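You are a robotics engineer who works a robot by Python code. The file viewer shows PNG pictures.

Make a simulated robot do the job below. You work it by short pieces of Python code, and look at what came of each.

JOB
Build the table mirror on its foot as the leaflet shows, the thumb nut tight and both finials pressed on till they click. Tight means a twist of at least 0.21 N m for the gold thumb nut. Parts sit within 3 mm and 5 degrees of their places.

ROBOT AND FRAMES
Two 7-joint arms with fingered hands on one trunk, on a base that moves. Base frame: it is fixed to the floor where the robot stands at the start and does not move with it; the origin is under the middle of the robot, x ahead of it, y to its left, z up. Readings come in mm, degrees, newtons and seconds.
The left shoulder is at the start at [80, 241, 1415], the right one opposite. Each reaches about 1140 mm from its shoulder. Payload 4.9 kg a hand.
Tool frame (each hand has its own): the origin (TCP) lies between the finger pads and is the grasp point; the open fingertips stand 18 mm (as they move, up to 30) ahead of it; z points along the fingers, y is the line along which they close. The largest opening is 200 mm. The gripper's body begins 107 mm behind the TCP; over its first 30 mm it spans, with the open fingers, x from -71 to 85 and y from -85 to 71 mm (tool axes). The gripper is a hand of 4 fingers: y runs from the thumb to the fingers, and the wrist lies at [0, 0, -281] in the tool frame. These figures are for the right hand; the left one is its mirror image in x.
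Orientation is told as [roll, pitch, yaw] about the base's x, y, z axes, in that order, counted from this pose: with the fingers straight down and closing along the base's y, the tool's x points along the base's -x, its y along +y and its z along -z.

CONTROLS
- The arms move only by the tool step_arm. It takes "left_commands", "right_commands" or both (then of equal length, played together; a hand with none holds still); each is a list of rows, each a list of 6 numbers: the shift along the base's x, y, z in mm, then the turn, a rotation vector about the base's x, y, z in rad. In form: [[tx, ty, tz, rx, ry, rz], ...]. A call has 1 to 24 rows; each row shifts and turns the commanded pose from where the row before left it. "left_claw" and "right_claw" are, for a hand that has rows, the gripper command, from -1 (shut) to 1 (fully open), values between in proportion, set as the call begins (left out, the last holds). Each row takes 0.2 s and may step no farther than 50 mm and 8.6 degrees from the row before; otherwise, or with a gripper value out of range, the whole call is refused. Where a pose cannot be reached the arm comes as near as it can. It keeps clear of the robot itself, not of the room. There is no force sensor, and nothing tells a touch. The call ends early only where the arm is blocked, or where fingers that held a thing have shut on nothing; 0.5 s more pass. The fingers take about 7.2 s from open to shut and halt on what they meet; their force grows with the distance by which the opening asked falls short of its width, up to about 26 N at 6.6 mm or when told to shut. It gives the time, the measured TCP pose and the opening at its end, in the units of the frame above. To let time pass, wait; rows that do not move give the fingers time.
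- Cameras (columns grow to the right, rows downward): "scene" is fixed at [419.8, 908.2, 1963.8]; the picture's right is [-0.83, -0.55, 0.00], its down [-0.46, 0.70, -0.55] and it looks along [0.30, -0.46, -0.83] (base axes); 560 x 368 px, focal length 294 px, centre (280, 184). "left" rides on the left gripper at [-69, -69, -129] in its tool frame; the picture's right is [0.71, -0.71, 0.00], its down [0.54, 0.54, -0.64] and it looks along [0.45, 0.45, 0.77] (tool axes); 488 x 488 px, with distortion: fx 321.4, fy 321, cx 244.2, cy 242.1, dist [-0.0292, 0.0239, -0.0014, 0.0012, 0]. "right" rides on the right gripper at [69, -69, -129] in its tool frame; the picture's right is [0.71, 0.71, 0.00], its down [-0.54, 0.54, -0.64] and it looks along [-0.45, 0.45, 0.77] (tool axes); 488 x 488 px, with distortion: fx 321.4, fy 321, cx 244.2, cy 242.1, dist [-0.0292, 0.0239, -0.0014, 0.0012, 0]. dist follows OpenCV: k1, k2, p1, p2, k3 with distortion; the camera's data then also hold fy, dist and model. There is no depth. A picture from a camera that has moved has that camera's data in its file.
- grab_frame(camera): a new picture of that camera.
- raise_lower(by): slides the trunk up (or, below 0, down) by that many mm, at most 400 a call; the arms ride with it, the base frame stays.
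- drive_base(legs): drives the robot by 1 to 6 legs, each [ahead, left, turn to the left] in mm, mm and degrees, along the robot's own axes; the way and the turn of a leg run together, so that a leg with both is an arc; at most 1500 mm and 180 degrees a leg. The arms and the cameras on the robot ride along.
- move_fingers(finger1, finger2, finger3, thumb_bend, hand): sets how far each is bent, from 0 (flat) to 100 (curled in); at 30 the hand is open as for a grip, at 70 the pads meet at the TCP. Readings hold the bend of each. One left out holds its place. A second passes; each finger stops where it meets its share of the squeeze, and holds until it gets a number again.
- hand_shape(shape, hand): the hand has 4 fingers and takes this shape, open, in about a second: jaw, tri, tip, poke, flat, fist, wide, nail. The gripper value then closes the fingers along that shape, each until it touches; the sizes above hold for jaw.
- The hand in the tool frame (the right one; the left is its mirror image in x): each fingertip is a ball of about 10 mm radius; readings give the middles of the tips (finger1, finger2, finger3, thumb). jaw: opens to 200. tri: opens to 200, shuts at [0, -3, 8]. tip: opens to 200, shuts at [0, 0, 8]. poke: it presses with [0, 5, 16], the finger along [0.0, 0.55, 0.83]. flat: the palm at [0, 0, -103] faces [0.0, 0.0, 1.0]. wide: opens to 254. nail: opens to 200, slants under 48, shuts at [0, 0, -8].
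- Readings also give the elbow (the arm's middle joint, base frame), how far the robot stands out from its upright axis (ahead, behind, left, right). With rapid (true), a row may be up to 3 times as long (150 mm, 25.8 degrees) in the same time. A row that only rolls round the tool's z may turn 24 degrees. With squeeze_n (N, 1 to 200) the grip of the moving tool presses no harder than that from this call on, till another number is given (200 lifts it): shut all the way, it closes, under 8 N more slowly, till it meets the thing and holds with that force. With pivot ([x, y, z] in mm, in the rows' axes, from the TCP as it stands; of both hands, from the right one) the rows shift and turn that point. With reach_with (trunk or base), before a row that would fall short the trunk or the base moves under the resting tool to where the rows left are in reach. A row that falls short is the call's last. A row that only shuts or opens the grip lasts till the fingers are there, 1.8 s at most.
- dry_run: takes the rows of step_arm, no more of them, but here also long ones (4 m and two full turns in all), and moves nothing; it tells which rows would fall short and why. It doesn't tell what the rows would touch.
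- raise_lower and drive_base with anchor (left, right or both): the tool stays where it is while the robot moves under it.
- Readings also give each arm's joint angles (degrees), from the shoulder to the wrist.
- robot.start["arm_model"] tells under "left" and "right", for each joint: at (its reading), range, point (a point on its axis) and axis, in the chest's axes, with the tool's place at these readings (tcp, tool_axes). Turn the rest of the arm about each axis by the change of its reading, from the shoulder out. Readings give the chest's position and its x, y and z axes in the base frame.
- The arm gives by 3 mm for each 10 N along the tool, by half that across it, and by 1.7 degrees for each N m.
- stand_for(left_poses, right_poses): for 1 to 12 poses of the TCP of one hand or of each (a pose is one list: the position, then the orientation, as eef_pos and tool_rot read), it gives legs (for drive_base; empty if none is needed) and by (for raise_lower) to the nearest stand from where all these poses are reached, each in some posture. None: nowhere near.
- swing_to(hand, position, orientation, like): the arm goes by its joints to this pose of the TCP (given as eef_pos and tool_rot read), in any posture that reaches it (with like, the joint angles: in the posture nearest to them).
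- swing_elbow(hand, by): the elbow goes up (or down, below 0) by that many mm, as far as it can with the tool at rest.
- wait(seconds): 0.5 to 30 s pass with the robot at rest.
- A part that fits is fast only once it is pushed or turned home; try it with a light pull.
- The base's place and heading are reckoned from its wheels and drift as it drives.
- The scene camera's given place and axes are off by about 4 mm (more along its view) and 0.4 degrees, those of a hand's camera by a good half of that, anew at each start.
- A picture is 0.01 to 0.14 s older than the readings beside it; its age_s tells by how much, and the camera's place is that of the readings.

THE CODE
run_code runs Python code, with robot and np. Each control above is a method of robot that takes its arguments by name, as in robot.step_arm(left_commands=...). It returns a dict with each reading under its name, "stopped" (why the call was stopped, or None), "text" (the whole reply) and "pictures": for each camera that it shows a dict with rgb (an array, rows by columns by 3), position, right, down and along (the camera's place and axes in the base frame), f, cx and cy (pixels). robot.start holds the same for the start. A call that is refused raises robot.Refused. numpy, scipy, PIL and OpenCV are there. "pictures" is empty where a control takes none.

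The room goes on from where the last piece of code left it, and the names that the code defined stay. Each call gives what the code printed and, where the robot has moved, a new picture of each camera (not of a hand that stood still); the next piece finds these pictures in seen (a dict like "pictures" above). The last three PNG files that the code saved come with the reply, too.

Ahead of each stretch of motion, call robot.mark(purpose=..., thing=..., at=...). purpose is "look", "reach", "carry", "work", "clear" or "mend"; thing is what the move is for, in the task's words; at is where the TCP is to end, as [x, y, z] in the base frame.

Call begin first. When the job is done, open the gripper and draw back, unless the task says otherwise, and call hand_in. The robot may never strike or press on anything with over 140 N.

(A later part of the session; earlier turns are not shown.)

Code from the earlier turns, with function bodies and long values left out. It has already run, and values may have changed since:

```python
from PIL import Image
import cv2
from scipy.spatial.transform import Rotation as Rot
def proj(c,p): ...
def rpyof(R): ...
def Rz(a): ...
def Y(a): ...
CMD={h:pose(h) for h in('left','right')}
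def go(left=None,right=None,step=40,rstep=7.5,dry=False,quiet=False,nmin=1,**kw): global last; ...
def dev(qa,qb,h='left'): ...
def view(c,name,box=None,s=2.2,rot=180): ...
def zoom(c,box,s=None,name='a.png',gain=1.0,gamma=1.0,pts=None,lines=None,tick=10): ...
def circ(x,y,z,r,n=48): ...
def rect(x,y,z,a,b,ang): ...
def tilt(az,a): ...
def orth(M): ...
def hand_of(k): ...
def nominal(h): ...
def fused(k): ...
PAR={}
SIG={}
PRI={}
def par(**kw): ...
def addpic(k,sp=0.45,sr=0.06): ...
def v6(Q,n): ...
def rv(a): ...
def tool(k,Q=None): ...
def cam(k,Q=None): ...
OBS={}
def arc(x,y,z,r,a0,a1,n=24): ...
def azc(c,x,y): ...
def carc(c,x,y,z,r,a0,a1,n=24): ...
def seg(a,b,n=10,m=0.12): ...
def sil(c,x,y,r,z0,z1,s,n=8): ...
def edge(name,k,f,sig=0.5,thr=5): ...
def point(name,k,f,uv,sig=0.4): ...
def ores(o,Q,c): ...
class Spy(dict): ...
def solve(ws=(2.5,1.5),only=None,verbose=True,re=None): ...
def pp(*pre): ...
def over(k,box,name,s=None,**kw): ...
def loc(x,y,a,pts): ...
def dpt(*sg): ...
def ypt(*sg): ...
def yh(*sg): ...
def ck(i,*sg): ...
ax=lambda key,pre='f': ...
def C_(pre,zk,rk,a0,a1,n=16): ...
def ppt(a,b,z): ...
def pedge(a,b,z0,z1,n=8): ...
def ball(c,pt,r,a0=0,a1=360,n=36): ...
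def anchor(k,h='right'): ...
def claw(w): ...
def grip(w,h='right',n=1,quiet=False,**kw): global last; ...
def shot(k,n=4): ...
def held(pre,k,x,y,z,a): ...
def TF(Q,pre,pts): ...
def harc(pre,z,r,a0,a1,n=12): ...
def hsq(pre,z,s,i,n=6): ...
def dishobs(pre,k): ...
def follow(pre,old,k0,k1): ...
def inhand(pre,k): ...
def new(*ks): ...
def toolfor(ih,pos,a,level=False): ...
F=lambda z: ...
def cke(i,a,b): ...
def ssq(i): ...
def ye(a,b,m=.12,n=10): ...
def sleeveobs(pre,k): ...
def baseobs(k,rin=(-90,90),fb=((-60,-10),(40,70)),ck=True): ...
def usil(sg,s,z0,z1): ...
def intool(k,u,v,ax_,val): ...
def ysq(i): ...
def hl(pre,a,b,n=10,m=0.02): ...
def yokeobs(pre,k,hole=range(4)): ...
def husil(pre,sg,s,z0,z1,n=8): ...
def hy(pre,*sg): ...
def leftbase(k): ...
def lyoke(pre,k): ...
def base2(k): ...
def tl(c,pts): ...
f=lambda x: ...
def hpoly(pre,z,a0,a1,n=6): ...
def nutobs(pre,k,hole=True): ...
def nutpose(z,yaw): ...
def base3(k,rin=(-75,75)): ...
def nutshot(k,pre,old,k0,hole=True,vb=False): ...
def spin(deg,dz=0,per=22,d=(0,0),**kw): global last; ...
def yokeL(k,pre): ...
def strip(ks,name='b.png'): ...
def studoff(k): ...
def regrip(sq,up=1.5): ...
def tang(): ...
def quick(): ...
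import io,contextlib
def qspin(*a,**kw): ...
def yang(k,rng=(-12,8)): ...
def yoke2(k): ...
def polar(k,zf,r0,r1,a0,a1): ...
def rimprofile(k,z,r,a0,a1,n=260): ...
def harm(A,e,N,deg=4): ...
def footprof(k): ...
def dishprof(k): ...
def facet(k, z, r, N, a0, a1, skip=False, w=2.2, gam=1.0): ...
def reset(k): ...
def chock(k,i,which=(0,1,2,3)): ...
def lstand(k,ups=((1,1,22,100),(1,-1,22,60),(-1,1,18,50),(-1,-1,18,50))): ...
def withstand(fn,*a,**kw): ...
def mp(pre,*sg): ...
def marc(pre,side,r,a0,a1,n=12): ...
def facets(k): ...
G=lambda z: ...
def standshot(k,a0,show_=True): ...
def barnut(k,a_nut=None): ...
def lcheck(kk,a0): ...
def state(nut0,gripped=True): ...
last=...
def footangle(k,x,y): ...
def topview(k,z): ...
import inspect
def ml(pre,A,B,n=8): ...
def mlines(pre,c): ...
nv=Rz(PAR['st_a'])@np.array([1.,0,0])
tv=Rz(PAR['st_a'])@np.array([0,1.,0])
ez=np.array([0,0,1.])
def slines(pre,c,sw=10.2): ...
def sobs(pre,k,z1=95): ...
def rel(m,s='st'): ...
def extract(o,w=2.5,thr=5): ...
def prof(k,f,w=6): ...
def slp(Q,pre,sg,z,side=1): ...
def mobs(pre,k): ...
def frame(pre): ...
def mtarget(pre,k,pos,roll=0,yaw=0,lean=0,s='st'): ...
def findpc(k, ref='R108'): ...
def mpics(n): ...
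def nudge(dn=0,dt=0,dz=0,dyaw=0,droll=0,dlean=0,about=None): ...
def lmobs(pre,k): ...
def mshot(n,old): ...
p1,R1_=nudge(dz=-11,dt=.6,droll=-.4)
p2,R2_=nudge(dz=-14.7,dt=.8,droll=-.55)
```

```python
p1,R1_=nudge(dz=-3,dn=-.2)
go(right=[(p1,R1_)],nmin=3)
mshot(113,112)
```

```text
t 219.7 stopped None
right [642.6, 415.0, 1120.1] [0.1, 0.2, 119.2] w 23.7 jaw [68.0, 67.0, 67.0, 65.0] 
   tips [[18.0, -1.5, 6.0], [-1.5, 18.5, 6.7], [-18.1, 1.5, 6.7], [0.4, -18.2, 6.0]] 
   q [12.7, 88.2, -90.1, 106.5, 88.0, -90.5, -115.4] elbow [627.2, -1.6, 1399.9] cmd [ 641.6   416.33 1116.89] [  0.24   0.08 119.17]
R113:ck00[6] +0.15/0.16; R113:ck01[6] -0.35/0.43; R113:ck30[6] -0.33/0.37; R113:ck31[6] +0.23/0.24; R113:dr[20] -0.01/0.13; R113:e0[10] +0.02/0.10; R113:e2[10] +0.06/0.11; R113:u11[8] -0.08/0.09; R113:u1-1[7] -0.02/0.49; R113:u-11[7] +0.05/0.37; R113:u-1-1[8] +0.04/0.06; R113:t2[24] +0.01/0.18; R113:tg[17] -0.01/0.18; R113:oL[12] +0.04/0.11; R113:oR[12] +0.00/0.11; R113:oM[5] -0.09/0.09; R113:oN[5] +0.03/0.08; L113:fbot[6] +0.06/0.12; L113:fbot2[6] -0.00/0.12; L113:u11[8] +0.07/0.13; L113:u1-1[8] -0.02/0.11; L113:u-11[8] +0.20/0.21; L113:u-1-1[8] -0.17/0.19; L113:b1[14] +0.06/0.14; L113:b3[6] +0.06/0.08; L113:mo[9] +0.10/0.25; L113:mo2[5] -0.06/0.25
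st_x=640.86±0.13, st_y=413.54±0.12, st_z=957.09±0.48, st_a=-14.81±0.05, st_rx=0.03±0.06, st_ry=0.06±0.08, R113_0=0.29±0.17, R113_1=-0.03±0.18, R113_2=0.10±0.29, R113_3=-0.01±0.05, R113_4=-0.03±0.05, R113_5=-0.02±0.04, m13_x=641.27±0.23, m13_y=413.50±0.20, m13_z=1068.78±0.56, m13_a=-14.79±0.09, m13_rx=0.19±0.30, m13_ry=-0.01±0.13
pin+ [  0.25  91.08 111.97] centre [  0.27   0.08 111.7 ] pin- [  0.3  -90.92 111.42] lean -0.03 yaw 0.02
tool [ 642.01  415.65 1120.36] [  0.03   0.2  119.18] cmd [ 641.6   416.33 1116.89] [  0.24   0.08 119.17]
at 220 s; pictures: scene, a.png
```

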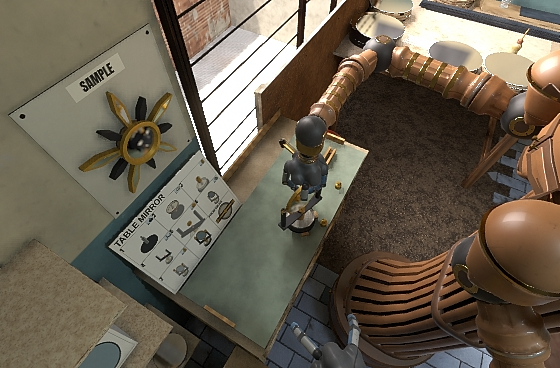

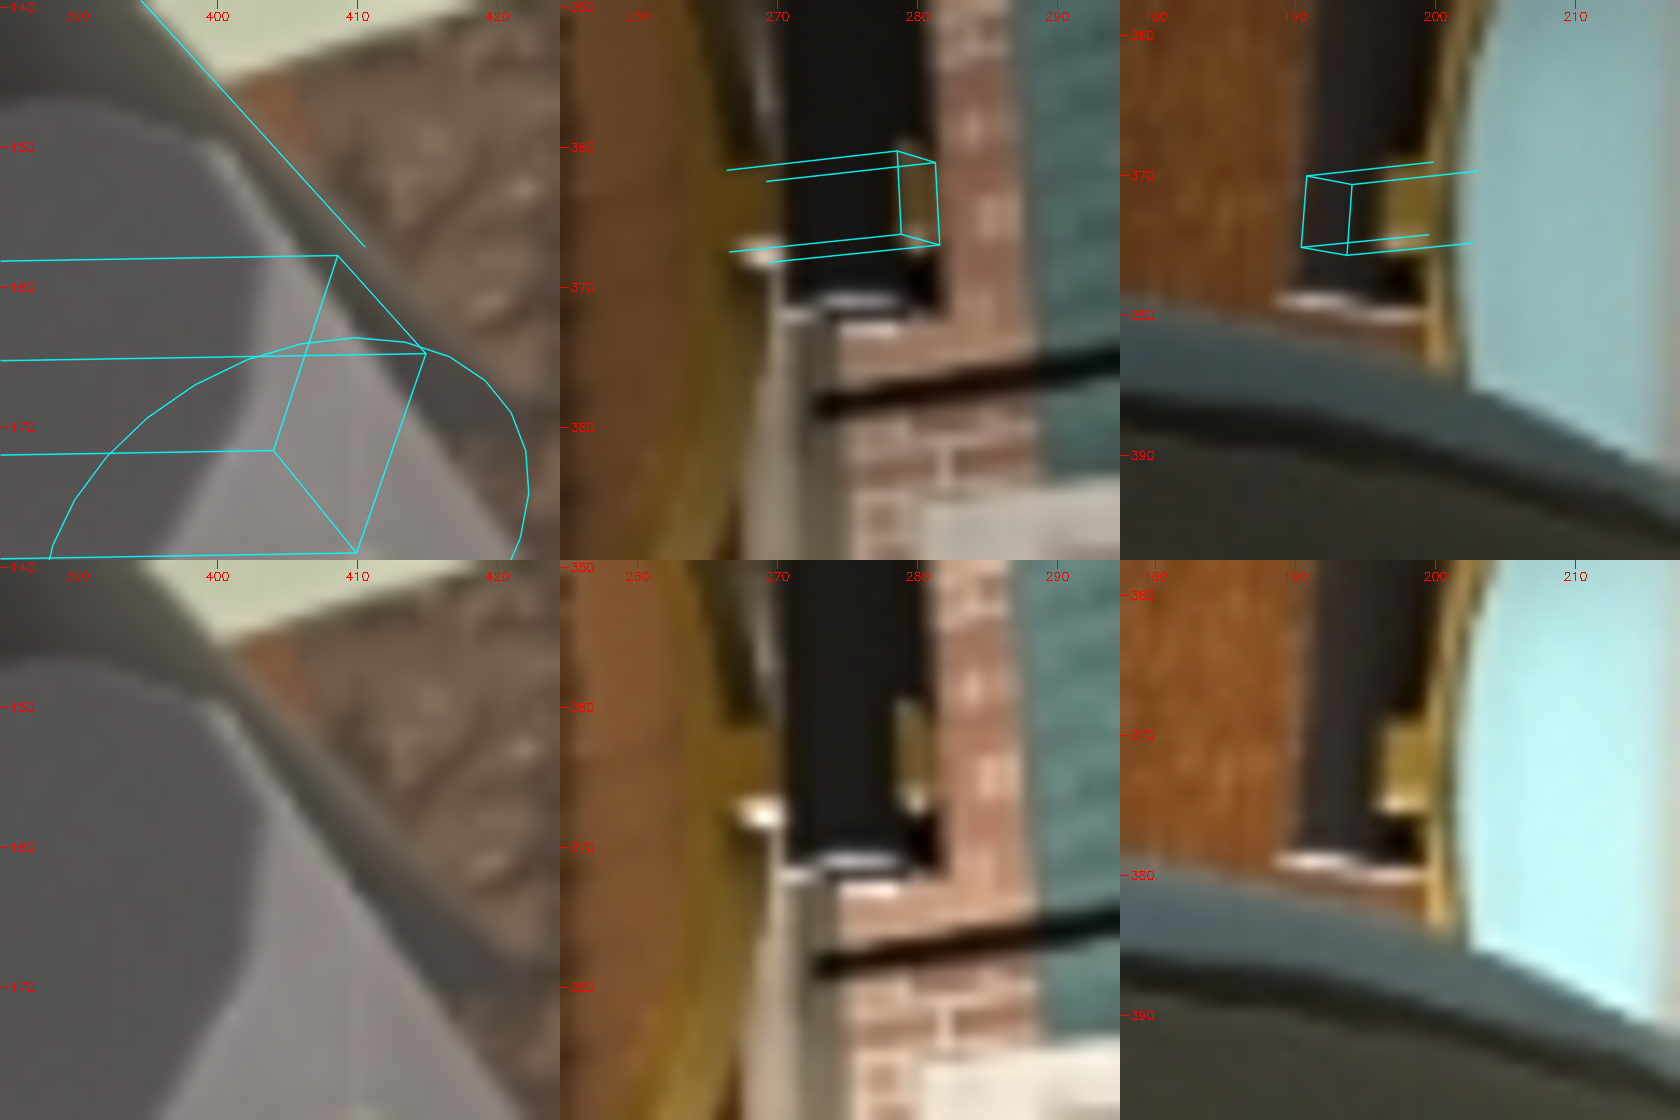

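```python
tiles=[]
for k,g in [('R108','g2'),('R105','g2'),('R63','g1'),('R35','g1'),('L113','g1'),('R3','g2'),('R3','g1'),('R10','g1'),('R7','g1'),('R28','g1'),('R20','g1'),('R13','g1')]:
    c=cam(k);P=np.array([PAR[g+'_x'],PAR[g+'_y'],PAR['zt']+17]);d=(P-c['position'])@c['along'];u,v=proj(c,[P])[0]
    h=int(30*321/d);print(k,g,round(u),round(v),round(d),h)
    s=max(1,int(390/(2*h)))
    a=zoom(c,(int(u-h),int(v-h),int(u-h)+2*h,int(v-h)+2*h),s,None,gain=1.2,lines=[arc(P[0],P[1],PAR['zt'],14,0,360,30)]);a=cv2.resize(a,(390,390));cv2.putText(a,f'{k} {g}',(5,380),0,.7,(255,0,0),2);tiles.append(a)
W=Image.new('RGB',(390*4,390*((len(tiles)+3)//4)))
for i,m in enumerate(tiles): W.paste(Image.fromarray(m),(390*(i%4),390*(i//4)))
W.save('a.png');print([n for n,o in OBS.items() if {'g1_x','g2_x'}&set(o['dep'])]);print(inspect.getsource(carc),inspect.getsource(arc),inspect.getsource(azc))
```

```text
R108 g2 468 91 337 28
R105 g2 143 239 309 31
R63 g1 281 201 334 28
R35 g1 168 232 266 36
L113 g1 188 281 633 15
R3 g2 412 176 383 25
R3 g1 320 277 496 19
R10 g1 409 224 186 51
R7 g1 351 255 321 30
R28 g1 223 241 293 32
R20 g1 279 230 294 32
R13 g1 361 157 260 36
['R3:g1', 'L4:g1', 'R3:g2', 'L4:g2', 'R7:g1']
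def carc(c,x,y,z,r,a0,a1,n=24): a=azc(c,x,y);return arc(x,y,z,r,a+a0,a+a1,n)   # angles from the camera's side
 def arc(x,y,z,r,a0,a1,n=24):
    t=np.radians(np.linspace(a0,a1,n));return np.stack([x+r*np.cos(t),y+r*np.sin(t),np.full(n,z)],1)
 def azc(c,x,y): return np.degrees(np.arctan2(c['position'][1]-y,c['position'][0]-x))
at 220 s; pictures: a.png
```

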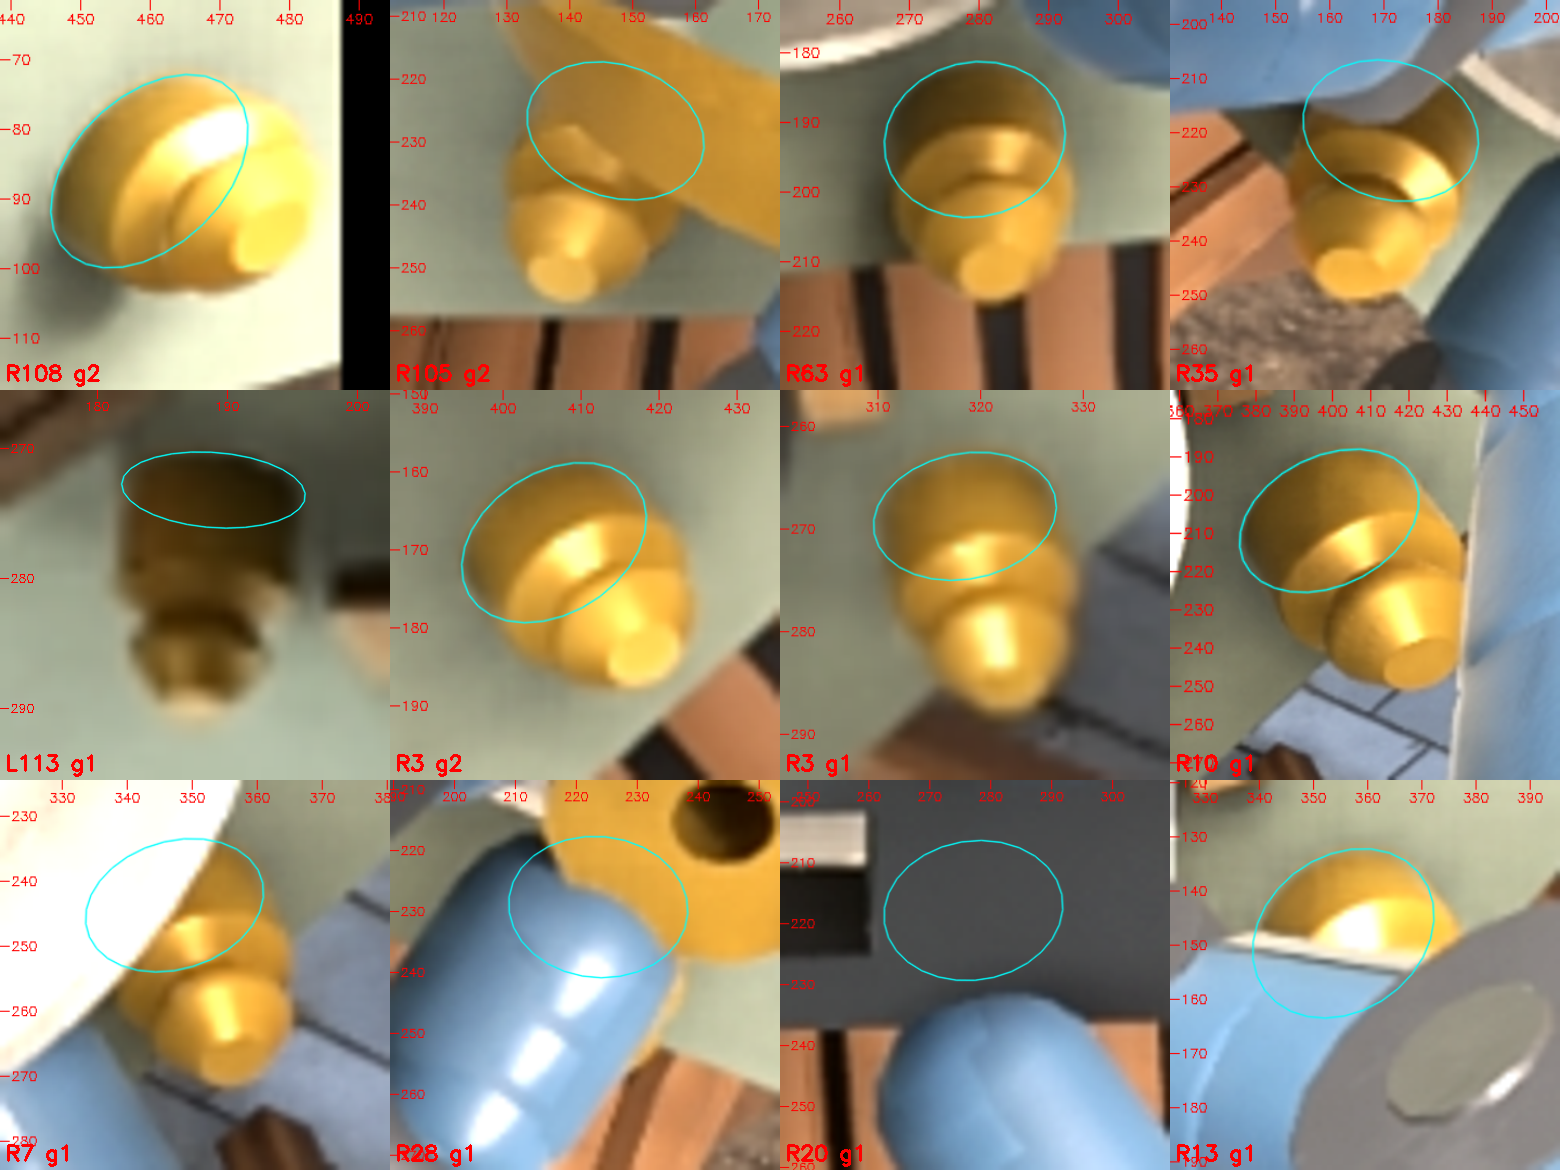

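```python
par(F_r=(14,2),F_h=(16,2),F_br=(10.3,2),F_bz=(27,2),F_tr=(5,1),F_tz=(35,2))
def gobs(g,k,parts='bhBt',rng=None):
    if 'b' in parts: edge(g+'b',k,C_(g,None,'F_r',*(rng or(-75,75)),12));OBS[f'{k}:{g}b']['mix']=(1,0,-1)
    if 'h' in parts: edge(g+'h',k,C_(g,'F_h','F_r',-70,70,12))
    if 'B' in parts: edge(g+'B',k,C_(g,'F_bz','F_br',-60,60,10))
    if 't' in parts: edge(g+'t',k,C_(g,'F_tz','F_tr',40,320,14))
gobs('g1','R10');gobs('g2','R3');gobs('g2','R108','bhB');gobs('g1','R63');gobs('g1','R35','Bt');gobs('g1','R3','bhB');gobs('g2','R105','Bt')
solve(ws=(2.5,1.5),verbose=lambda n:re.search(':g[12][bhBt]$',n),re=lambda n:bool(re.search(':g[12][bhBt]$',n))) if 're' in globals() and hasattr(re,'search') else None
import re as RE
f=lambda n:bool(RE.search(':g[12][bhBt]$',n))
solve(ws=(2.5,1.5),verbose=f,re=f);pp('F_','g1','g2','zt')
tiles=[]
def flines(x,y,z): return [arc(x,y,z+(PAR[a] if a else 0),PAR[b],0,360,30) for a,b in((None,'F_r'),('F_h','F_r'),('F_bz','F_br'),('F_tz','F_tr'))]
for k,g in [('R108','g2'),('R63','g1'),('L113','g1'),('L113','g2'),('R3','g2'),('R10','g1')]:
    c=cam(k);P=np.array([PAR[g+'_x'],PAR[g+'_y'],PAR['zt']+17]);d=(P-c['position'])@c['along'];u,v=proj(c,[P])[0]
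    h=int(30*321/d);s=max(1,int(500/(2*h)))
    a=zoom(c,(int(u-h),int(v-h),int(u-h)+2*h,int(v-h)+2*h),s,None,gain=1.2,lines=flines(P[0],P[1],PAR['zt']));a=cv2.resize(a,(500,500));tiles.append(a)
Image.fromarray(np.vstack([np.hstack(tiles[:3]),np.hstack(tiles[3:])])).save('a.png')
```

```text
R10:g1b[12] -0.13/0.45; R10:g1h[11] +0.03/0.25; R10:g1B[9] +0.01/0.79; R10:g1t[11] +0.03/0.15; R3:g2b[12] +0.13/0.33; R3:g2h[12] -0.06/0.12; R3:g2B[9] +0.38/0.55; R3:g2t[14] -0.10/0.17; R108:g2b[12] +0.01/0.12; R108:g2h[12] +0.12/0.23; R108:g2B[8] -0.40/0.82; R63:g1b[12] +0.09/0.32; R63:g1h[12] -0.03/0.19; R63:g1B[8] +0.13/0.24; R63:g1t[14] -0.03/0.14; R35:g1B[8] -0.22/0.64; R35:g1t[13] -0.08/0.37; R3:g1b[12] +0.25/0.34; R3:g1h[12] -0.07/0.23; R3:g1B[10] +0.06/0.31; R105:g2B[10] -0.23/0.31; R105:g2t[14] +0.10/0.15
zt=893.35±0.46, g1_x=551.18±0.23, g1_y=381.09±0.17, g2_x=583.18±0.23, g2_y=190.75±0.19, F_r=13.33±0.13, F_h=17.43±0.17, F_br=11.10±0.30, F_bz=29.51±0.46, F_tr=4.98±0.06, F_tz=35.51±0.22
at 220 s; pictures: a.png
```

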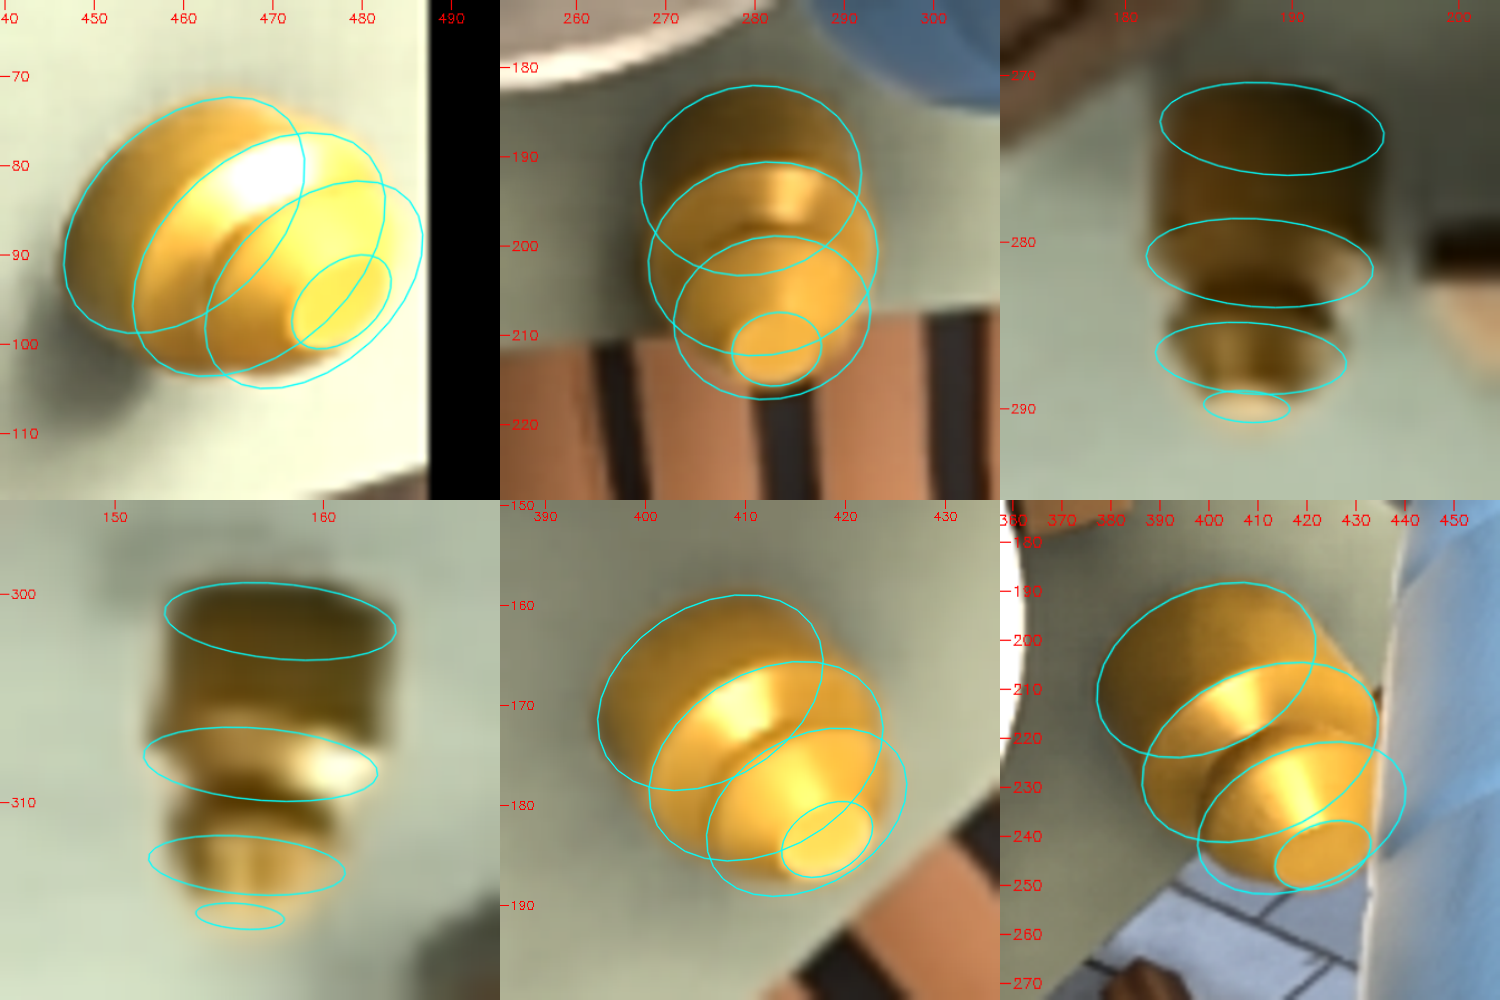

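```python
c=cam('R104');zoom(c,(0,100,250,440),4,'a.png');zoom(c,(240,100,488,440),4,'b.png')
zoom(cam('L103'),(170,290,320,440),7,'c.png',gain=1.6)
pp('f_','d_','do_','c_','s_','n_')
```

```text
d_x=795.05±0.18, d_y=258.66±0.21, d_h=17.52±0.39, d_r=56.08±0.11, d_ri=52.83±0.05, d_f=3.48±0.37, d_s=14.82±0.07, d_a=4.83±0.68, f_x=641.74±0.11, f_y=414.39±0.10, f_r=61.89±0.06, f_h=11.68±0.18, s_x=748.63±0.22, s_y=556.66±0.25, s_r=16.98±0.07, s_h=39.50±0.20, s_s=14.78±0.07, s_a=19.21±0.87, c_a=48.63±0.10, c_r0=63.17±0.06, c_r1=74.68±0.08, c_w=29.89±0.27, c_h=7.11±0.22, n_x=873.15±0.33, n_y=87.36±0.33, n_h=13.81±0.15, n_r=14.74±0.06, d_rb=53.02±0.16, f_c=20.63±0.46, s_top=64.11±0.37, n_ri=4.22±0.04, n_R=15.12±0.16, do_x=641.14±0.12, do_y=413.55±0.13, do_h=37.15±0.33
at 220 s; pictures: a.png, b.png, c.png
```

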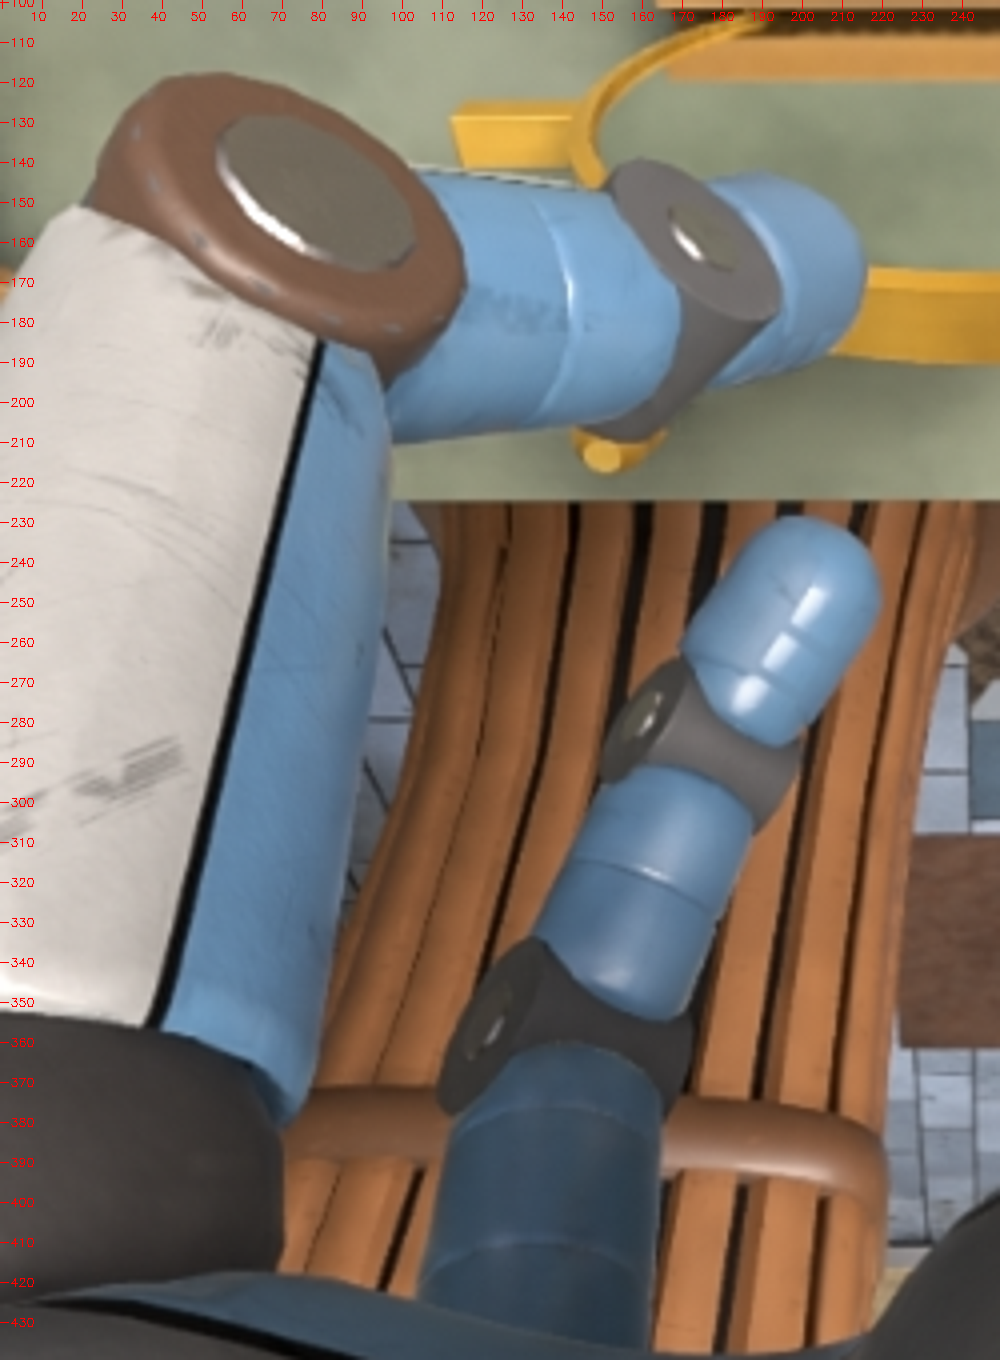

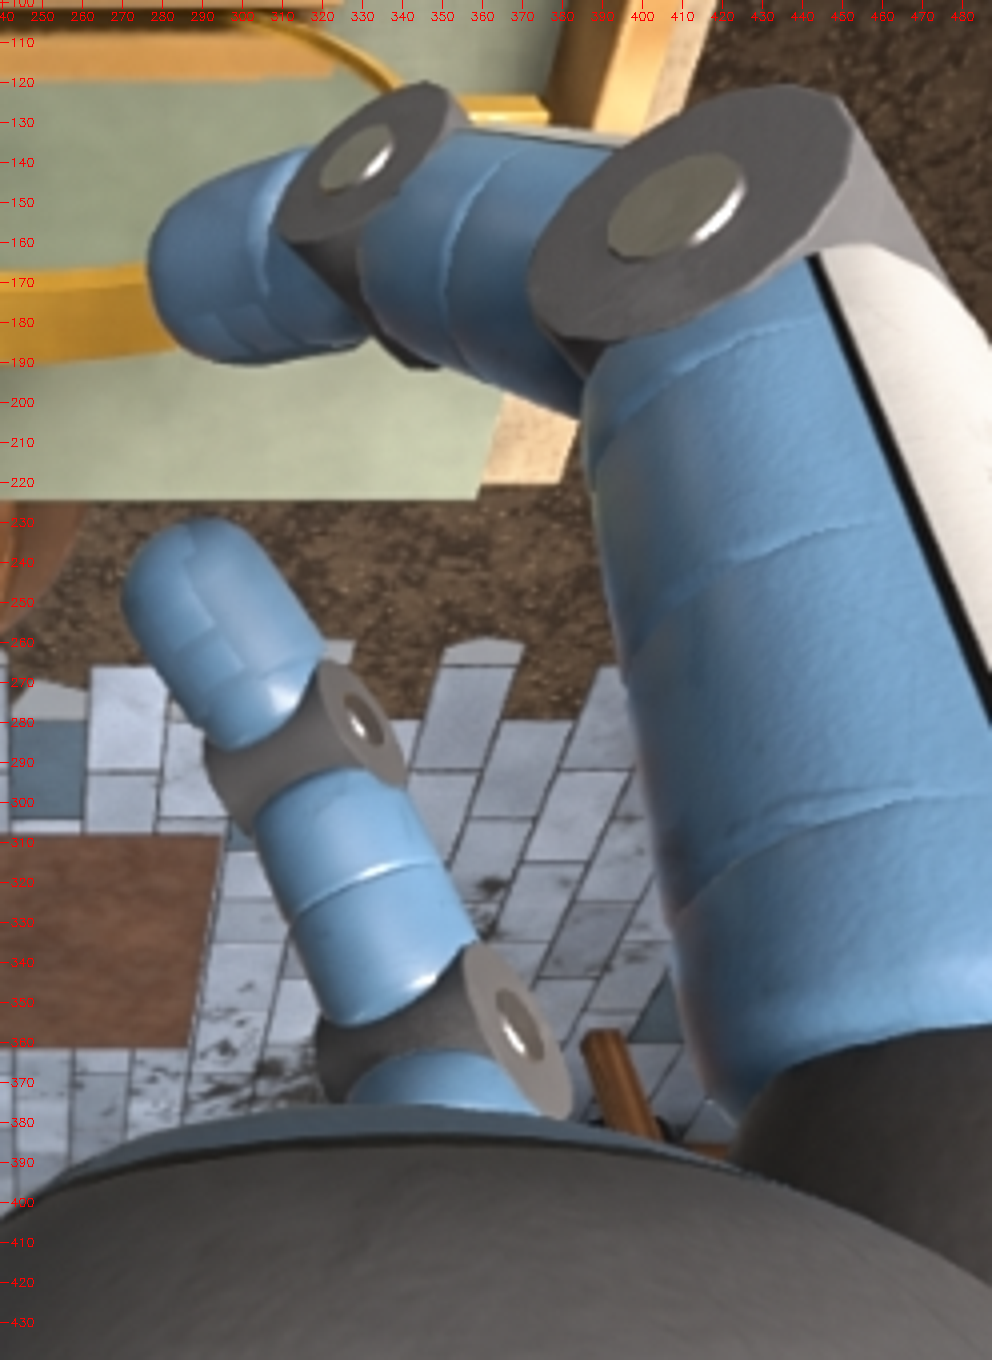

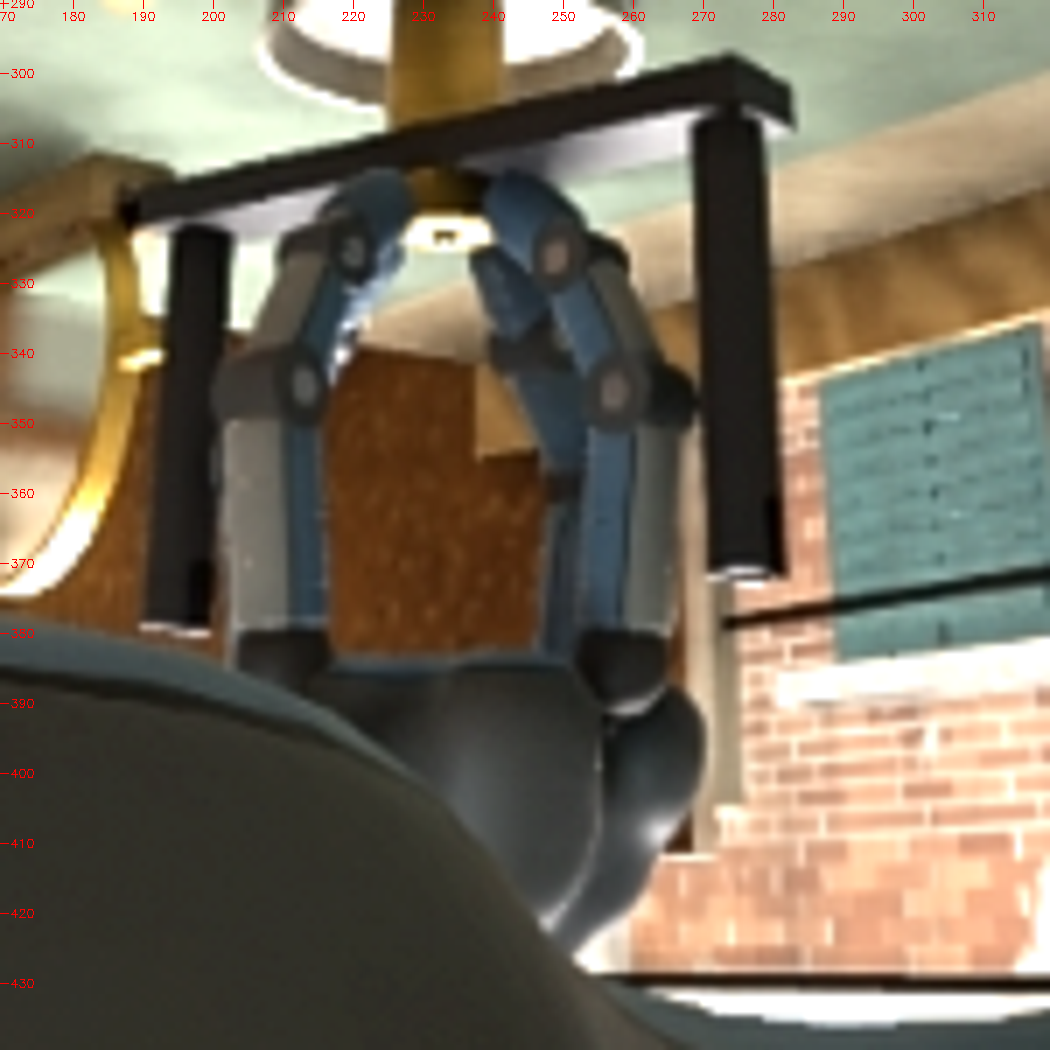

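```python
from scipy.optimize import least_squares
def caps(k,uv):
    c=cam(k);T=lambda P:c['tp']+np.array(P)@c['tR'].T
    s=least_squares(lambda x:(proj(c,T([[x[0],-x[1],x[2]],[-x[0],-x[1],x[2]],[x[1],x[0],x[2]]]))-uv).ravel(),[60,13,-40]);return s.x.round(1),np.abs(s.fun).max().round(1)
print(caps('R104',[(408.7,150.7),(122.5,355.5),(369.7,356)]),caps('R104',[(329,138.3),(161.3,279),(330.5,279.3)]))
print(caps('R107',[(366,174),(136,345),(355,345)]),caps('R107',[(294,164.5),(180,267),(311,267)]))
c=cam('R104');T=lambda P:c['tp']+np.array(P)@c['tR'].T
for uv,w in(((78,147),15),((175,158),12.5)):
    s=least_squares(lambda x:(proj(c,T([[w,-x[0],x[1]]]))-uv).ravel(),[60,-40]);print('thumb',s.x)
for uv in((372,172),(452,135),(440,121),(390,184)):
    s=least_squares(lambda x:(proj(c,T([[x[0],-12.5,x[1]]]))-uv).ravel(),[60,-40]);print('disc',s.x)
```

```text
(array([ 71.1,  10.5, -48. ]), np.float64(0.8)) (array([54.5,  9.6, -9.5]), np.float64(0.7))
(array([ 59.4,  11.1, -47.1]), np.float64(2.0)) (array([ 38.4,   9.7, -10.8]), np.float64(2.9))
thumb [ 72.05 -54.38]
thumb [ 48.04 -20.97]
disc [ 61.09 -48.9 ]
disc [ 79.47 -55.74]
disc [ 80.23 -48.2 ]
disc [ 63.09 -57.82]
at 220 s; pictures: none, as the robot has not moved
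```

```python
def handpts(rt):
    rk=np.interp(rt,[10,19,33.5,50],[52,59.4,71.1,83]);rd=rt+20.5
    P=[];Rr=[]
    for a in(0,90,180,270):
        J=np.array([[rt,0,8],[rd,0,-10],[rk,0,-48],[57,0,-112]])@Rz(a).T
        for (A,B),r in zip(zip(J,J[1:]),(10,11,12)):
            for s in np.linspace(0,1,10): P.append(A+s*(B-A));Rr.append(r)
        P+= [J[1],J[2]];Rr+=[12,13.5]
    for z in(-115,-130,-145,-160):
        for a in range(0,360,15): P.append(Rz(a)@[57,0,z]);Rr.append(13)
    for z in range(-180,-300,-20): P.append([0,0,z]);Rr.append(52)
    P.append([69,-69,-135]);Rr.append(28)
    return np.array(P,float),np.array(Rr,float)
def sdcyl(r,z,R,z0,z1):
    a=r-R;b=np.maximum(z0-z,z-z1);return np.hypot(np.maximum(a,0),np.maximum(b,0))+np.minimum(np.maximum(a,b),0)
def sdbox(P,c,h):
    q=np.abs(P-c)-h;return np.linalg.norm(np.maximum(q,0),axis=1)+np.minimum(q.max(1),0)
def scene(P,fin=()):
    zt=PAR['zt'];O,A=frame('st');q=(P-O)@A;r=np.hypot(q[:,0],q[:,1]);D={}
    D['foot']=np.minimum(sdcyl(r,P[:,2],62,zt,zt+12),sdcyl(r,P[:,2],57,zt,zt+17));D['dish']=sdcyl(r,P[:,2],56.2,zt,zt+37.3)
    D['bar']=sdbox(q,[0,0,6.4],[16,103,6.4]);D['nut']=sdcyl(r,q[:,2],17,-45,30)
    D['up']=sdcyl(np.hypot(q[:,0],np.abs(q[:,1])-90.9),q[:,2],9.8,0,124)
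    D['mirror']=sdcyl(np.hypot(q[:,1],q[:,2]-111.7),q[:,0],74.9,-6.1,6.1)
    D['chock']=np.min([sdbox((P-[PAR['f_x'],PAR['f_y'],zt])@Rz(48.6+90*i),[69,0,3.5],[5.8,15,3.6]) for i in range(4)],0)
    for sg in fin: D[f'fin{sg}']=sdcyl(np.hypot(q[:,0],q[:,1]-sg*90.9),q[:,2],13.5,115,153)
    return D
def clear(p,R,rt,fin=()):
    P,Rr=handpts(rt);D=scene(p+P@R.T,fin);return {k:round(float((v-Rr).min()),1) for k,v in D.items()}
g1=np.array([PAR['g1_x'],PAR['g1_y'],PAR['zt']]);g2=np.array([PAR['g2_x'],PAR['g2_y'],PAR['zt']])
for h,rt in((25,24),(14,27)):
  for tilt in(0,4,8,12):
    best=[]
    for yaw in range(0,91,5):
        for az in (range(135,226,15) if tilt else [0]):
            R=rv(tilt*np.array([-np.sin(np.radians(az)),np.cos(np.radians(az)),0]))@Y(yaw);p=g1+[0,0,h]-R@[0,0,8]
            cl_=[clear(p-R@[0,0,s],R,rt) for s in(0,12,30)];m=min(min(c_.values()) for c_ in cl_)
            best.append((m,yaw,az,{k:min(c_[k] for c_ in cl_) for k in cl_[0]}))
    best.sort(key=lambda b:-b[0]);print(h,tilt,best[0])
```

```text
25 0 (-6.0, 45, 0, {'foot': 7.9, 'dish': -6.0, 'bar': -4.7, 'nut': 16.0, 'up': 0.7, 'mirror': 2.4, 'chock': 12.4})
25 4 (-2.2, 50, 180, {'foot': 9.5, 'dish': -2.2, 'bar': -1.7, 'nut': 24.8, 'up': 3.0, 'mirror': 11.0, 'chock': 12.5})
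25 8 (2.1, 55, 180, {'foot': 11.2, 'dish': 2.1, 'bar': 2.1, 'nut': 34.0, 'up': 6.4, 'mirror': 19.7, 'chock': 13.1})
25 12 (5.9, 60, 180, {'foot': 12.8, 'dish': 6.6, 'bar': 5.9, 'nut': 42.9, 'up': 10.7, 'mirror': 21.5, 'chock': 14.2})
14 0 (-10.7, 50, 0, {'foot': -0.1, 'dish': -9.2, 'bar': -10.7, 'nut': 20.1, 'up': -2.6, 'mirror': 2.6, 'chock': 2.3})
14 4 (-7.7, 50, 165, {'foot': 0.7, 'dish': -7.7, 'bar': -6.6, 'nut': 24.1, 'up': 1.1, 'mirror': 11.3, 'chock': 3.4})
14 8 (-4.4, 55, 165, {'foot': 2.8, 'dish': -2.9, 'bar': -4.4, 'nut': 33.6, 'up': 5.3, 'mirror': 20.2, 'chock': 3.4})
14 12 (-0.4, 60, 165, {'foot': 4.9, 'dish': 2.2, 'bar': -0.4, 'nut': 41.4, 'up': 10.7, 'mirror': 21.6, 'chock': 4.2})
at 220 s; pictures: none, as the robot has not moved
```

```python
p,R=CMD['right']
robot.mark(purpose='clear',thing='mirror',at=[float(p[0]),float(p[1]),1172.0])
go(right=[(p+[0,0,3],R),(p+[0,0,3.3],R),(p+[0,0,3.6],R)],right_claw=claw(38))
print(last['right_width'])
assert last['right_width']>33
O,A=frame('st');P=lambda n,t,z:np.r_[(O+n*nv+t*tv)[:2],z]
W=[(P(.5,2,1150),Y(119.6)),(P(0,-8,1172),Y(120)),(P(0,-90,1168),Y(120)),(P(0,-185,1115),Y(120)),(g2+[2,8,140],Y(120)),(g2+[0,0,85],Y(120)),(g2+[0,0,66],Y(120)),(g2+[0,0,60],Y(120))]
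def pathclear(W,rt,fin=(),n=8):
    pts=[CMD['right']]+W;out=[]
    for (a,Ra),(b,Rb) in zip(pts,pts[1:]):
        w=Rot.from_matrix(Rb@Ra.T).as_rotvec()*180/np.pi
        cs=[clear(np.array(a)+s*(np.array(b)-np.array(a)),rv(w*s)@Ra,rt,fin) for s in np.linspace(0,1,n)]
        out.append(min((v,k) for c_ in cs for k,v in c_.items()))
    print(out);return min(out)[0]
assert pathclear(W,last['right_width']/2+10)>1
robot.mark(purpose='reach',thing='first finial',at=[float(v) for v in g2+[0,0,33]])
go(right=W,step=35)
c=shot('R114');cl=shot('L114');zoom(c,(170,110,320,260),7,'a.png',lines=flines(*g2));zoom(cl,(150,255,310,435),6,'b.png',gain=1.4,lines=mlines('m13',cl)[:1]+slines('st',cl)[:6])
```

```text
t 220.8 stopped None
right [641.9, 414.8, 1120.5] [0.2, 0.2, 119.2] w 39.5 jaw [63.0, 63.0, 63.0, 62.0] 
   tips [[28.6, 0.2, 8.4], [-0.2, 29.2, 7.0], [-28.2, -0.2, 8.0], [-0.2, -29.6, 8.0]] 
   q [12.7, 88.6, -90.4, 106.6, 88.4, -90.1, -115.3] elbow [626.4, -2.7, 1404.3] cmd [ 641.6   416.33 1120.49] [  0.24   0.08 119.17]
39.5
[(4.4, 'mirror'), (4.6, 'mirror'), (14.7, 'mirror'), (32.1, 'mirror'), (58.7, 'up'), (60.5, 'up'), (59.4, 'up'), (59.4, 'up')]
t 224.4 stopped None
right [582.2, 188.9, 955.0] [0.2, -0.1, 120.1] w 39.4 jaw [63.0, 62.0, 63.0, 62.0] 
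   tips [[28.6, 0.2, 8.4], [0.7, 28.6, 8.1], [-29.6, -0.4, 8.2], [-0.2, -29.6, 8.0]] 
   q [43.7, 77.9, -109.5, 127.1, 68.5, -82.4, -123.1] elbow [520.8, -212.6, 1307.7] cmd [583.18 190.75 953.35] [  0.   0. 120.]
R114 fused [582.11 189.67 955.06] [  0.14  -0.02 120.11]
L114 fused [ 337.7   792.21 1072.25] [ 14.53  13.95 177.7 ]
at 224 s; pictures: scene, right, a.png, b.png
```

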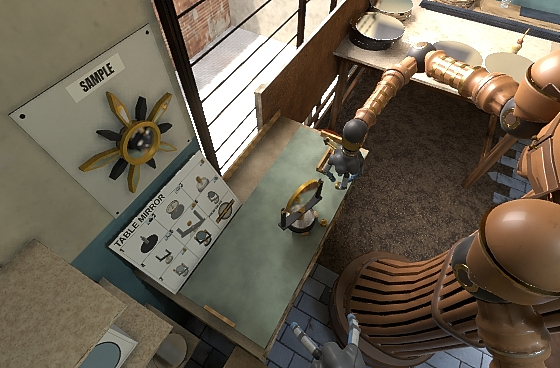

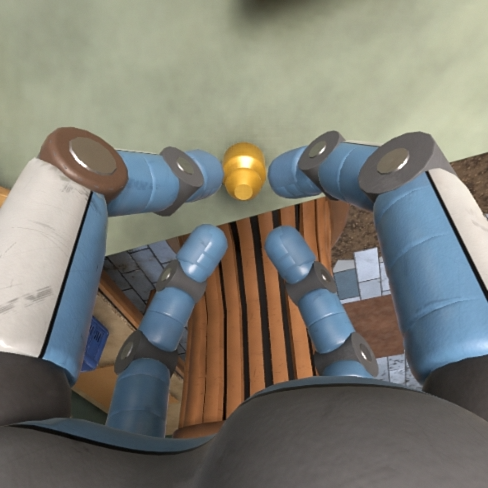

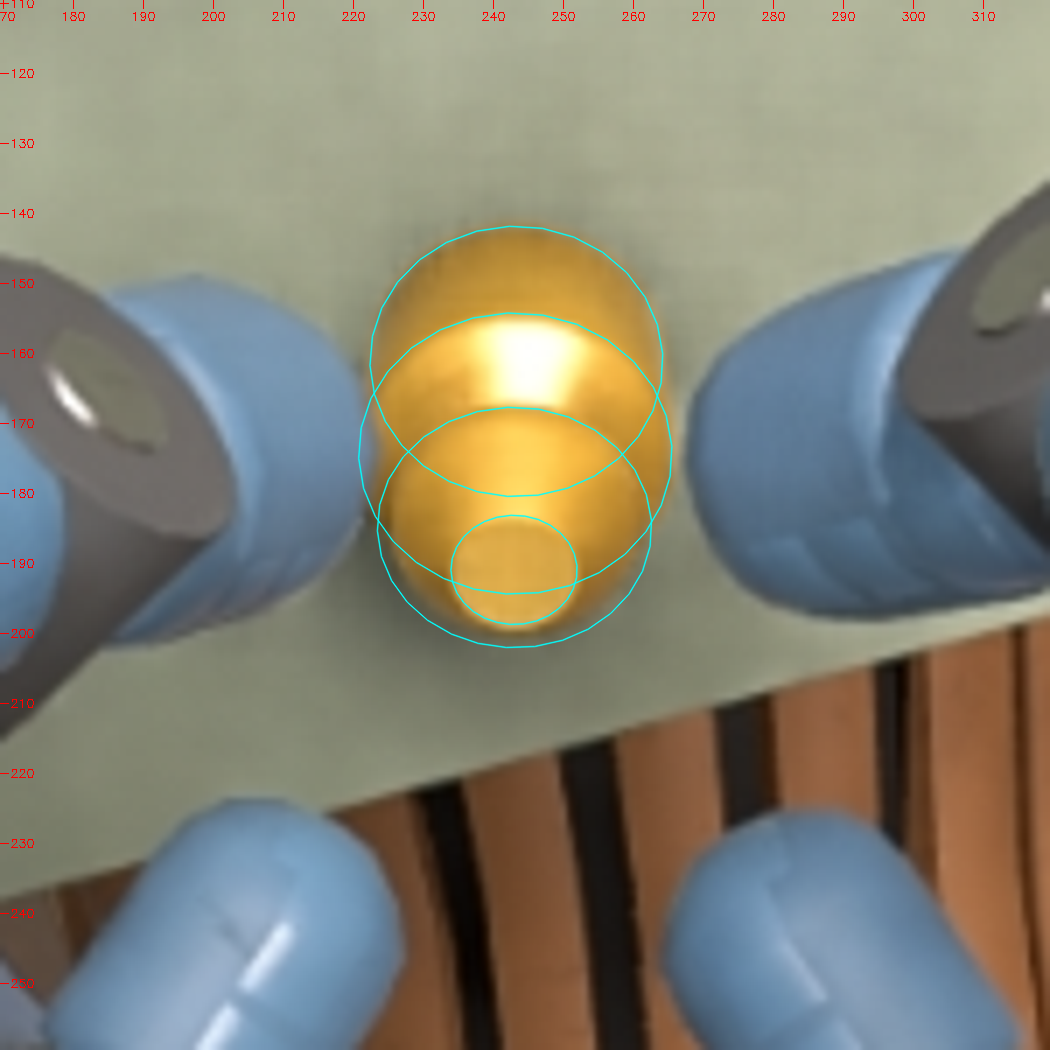

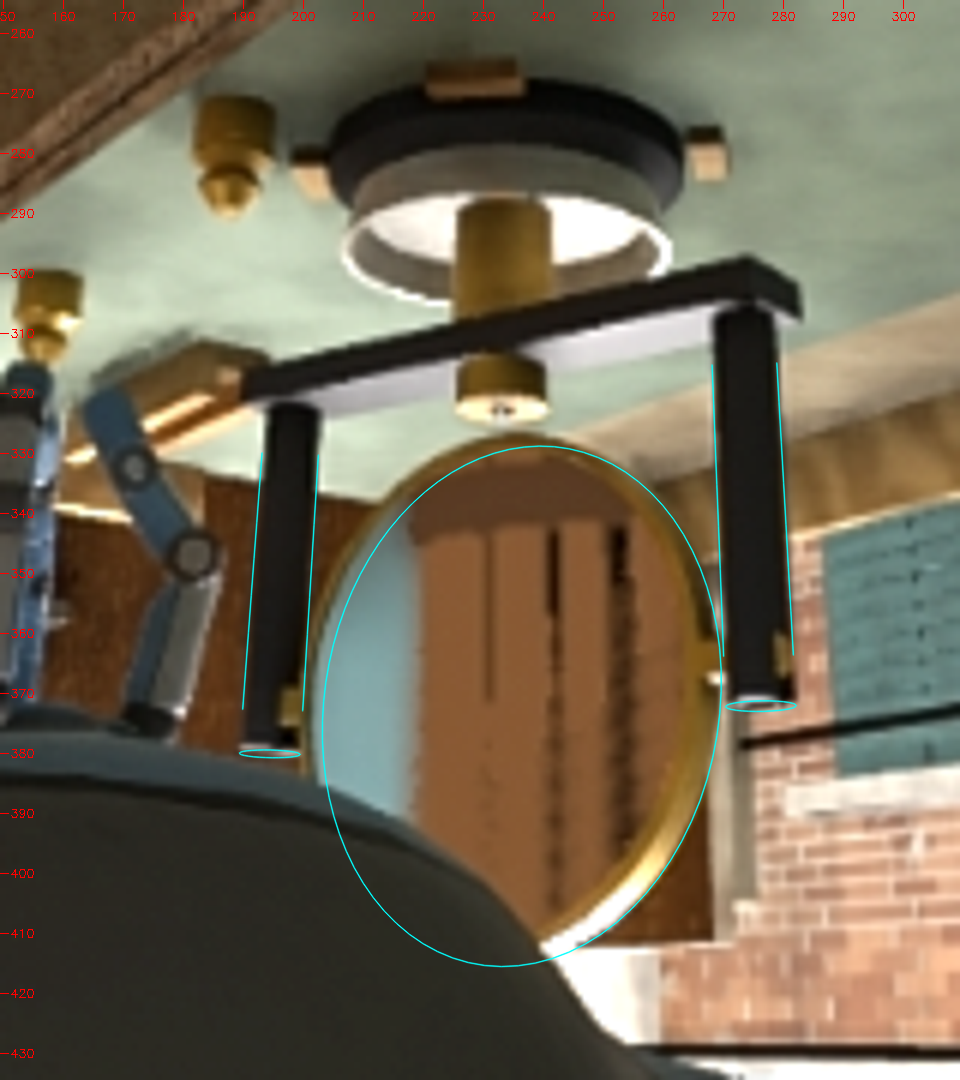

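```python
for n in list(OBS):
    if RE.search(':g[12]B$',n): del OBS[n]
par(F_br=(9.9,1),F_bz=(27,2))
gobs('g2','R114');edge('g2B','R114',C_('g2','F_bz','F_br',-130,130,24),thr=3)
solve(ws=(2,1.5),verbose=new('R114'),re=new('R114'));pp('F_','g2','zt','R114')
g2=np.array([PAR['g2_x'],PAR['g2_y'],PAR['zt']])
p,R=CMD['right'];CMD['right']=(p+[0,-.6,.3],R)
go(right=[(g2+[0,0,42],Y(120)),(g2+[0,0,35],Y(120)),(g2+[0,0,32.7],Y(120))],step=10)
c=shot('R115');zoom(c,(190,140,300,250),9,'a.png',lines=flines(*g2))
```

```text
R114:g2b[12] -0.10/0.23; R114:g2h[12] +0.10/0.52; R114:g2B[22] +0.08/0.54; R114:g2t[13] -0.05/0.15
zt=893.35±0.46, g2_x=583.16±0.22, g2_y=190.76±0.18, F_r=13.29±0.11, F_h=17.56±0.15, F_br=10.37±0.08, F_bz=27.30±0.35, F_tr=5.00±0.05, F_tz=35.58±0.21, R114_0=0.23±0.25, R114_1=0.07±0.19, R114_2=-0.23±0.38, R114_3=0.01±0.06, R114_4=0.00±0.06, R114_5=-0.00±0.06
t 225.4 stopped None
right [582.3, 190.0, 927.9] [0.2, -0.1, 120.1] w 39.4 jaw [63.0, 62.0, 63.0, 62.0] 
   tips [[28.6, 0.2, 8.4], [0.7, 28.6, 8.1], [-29.6, -0.4, 8.2], [-0.2, -29.6, 8.0]] 
   q [43.6, 76.1, -112.1, 125.3, 65.7, -80.8, -123.7] elbow [518.0, -214.7, 1293.0] cmd [583.16 190.76 926.05] [  0.   0. 120.]
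R115 fused [582.3  190.8  927.29] [  0.18  -0.04 120.09]
at 225 s; pictures: scene, right, a.png
```

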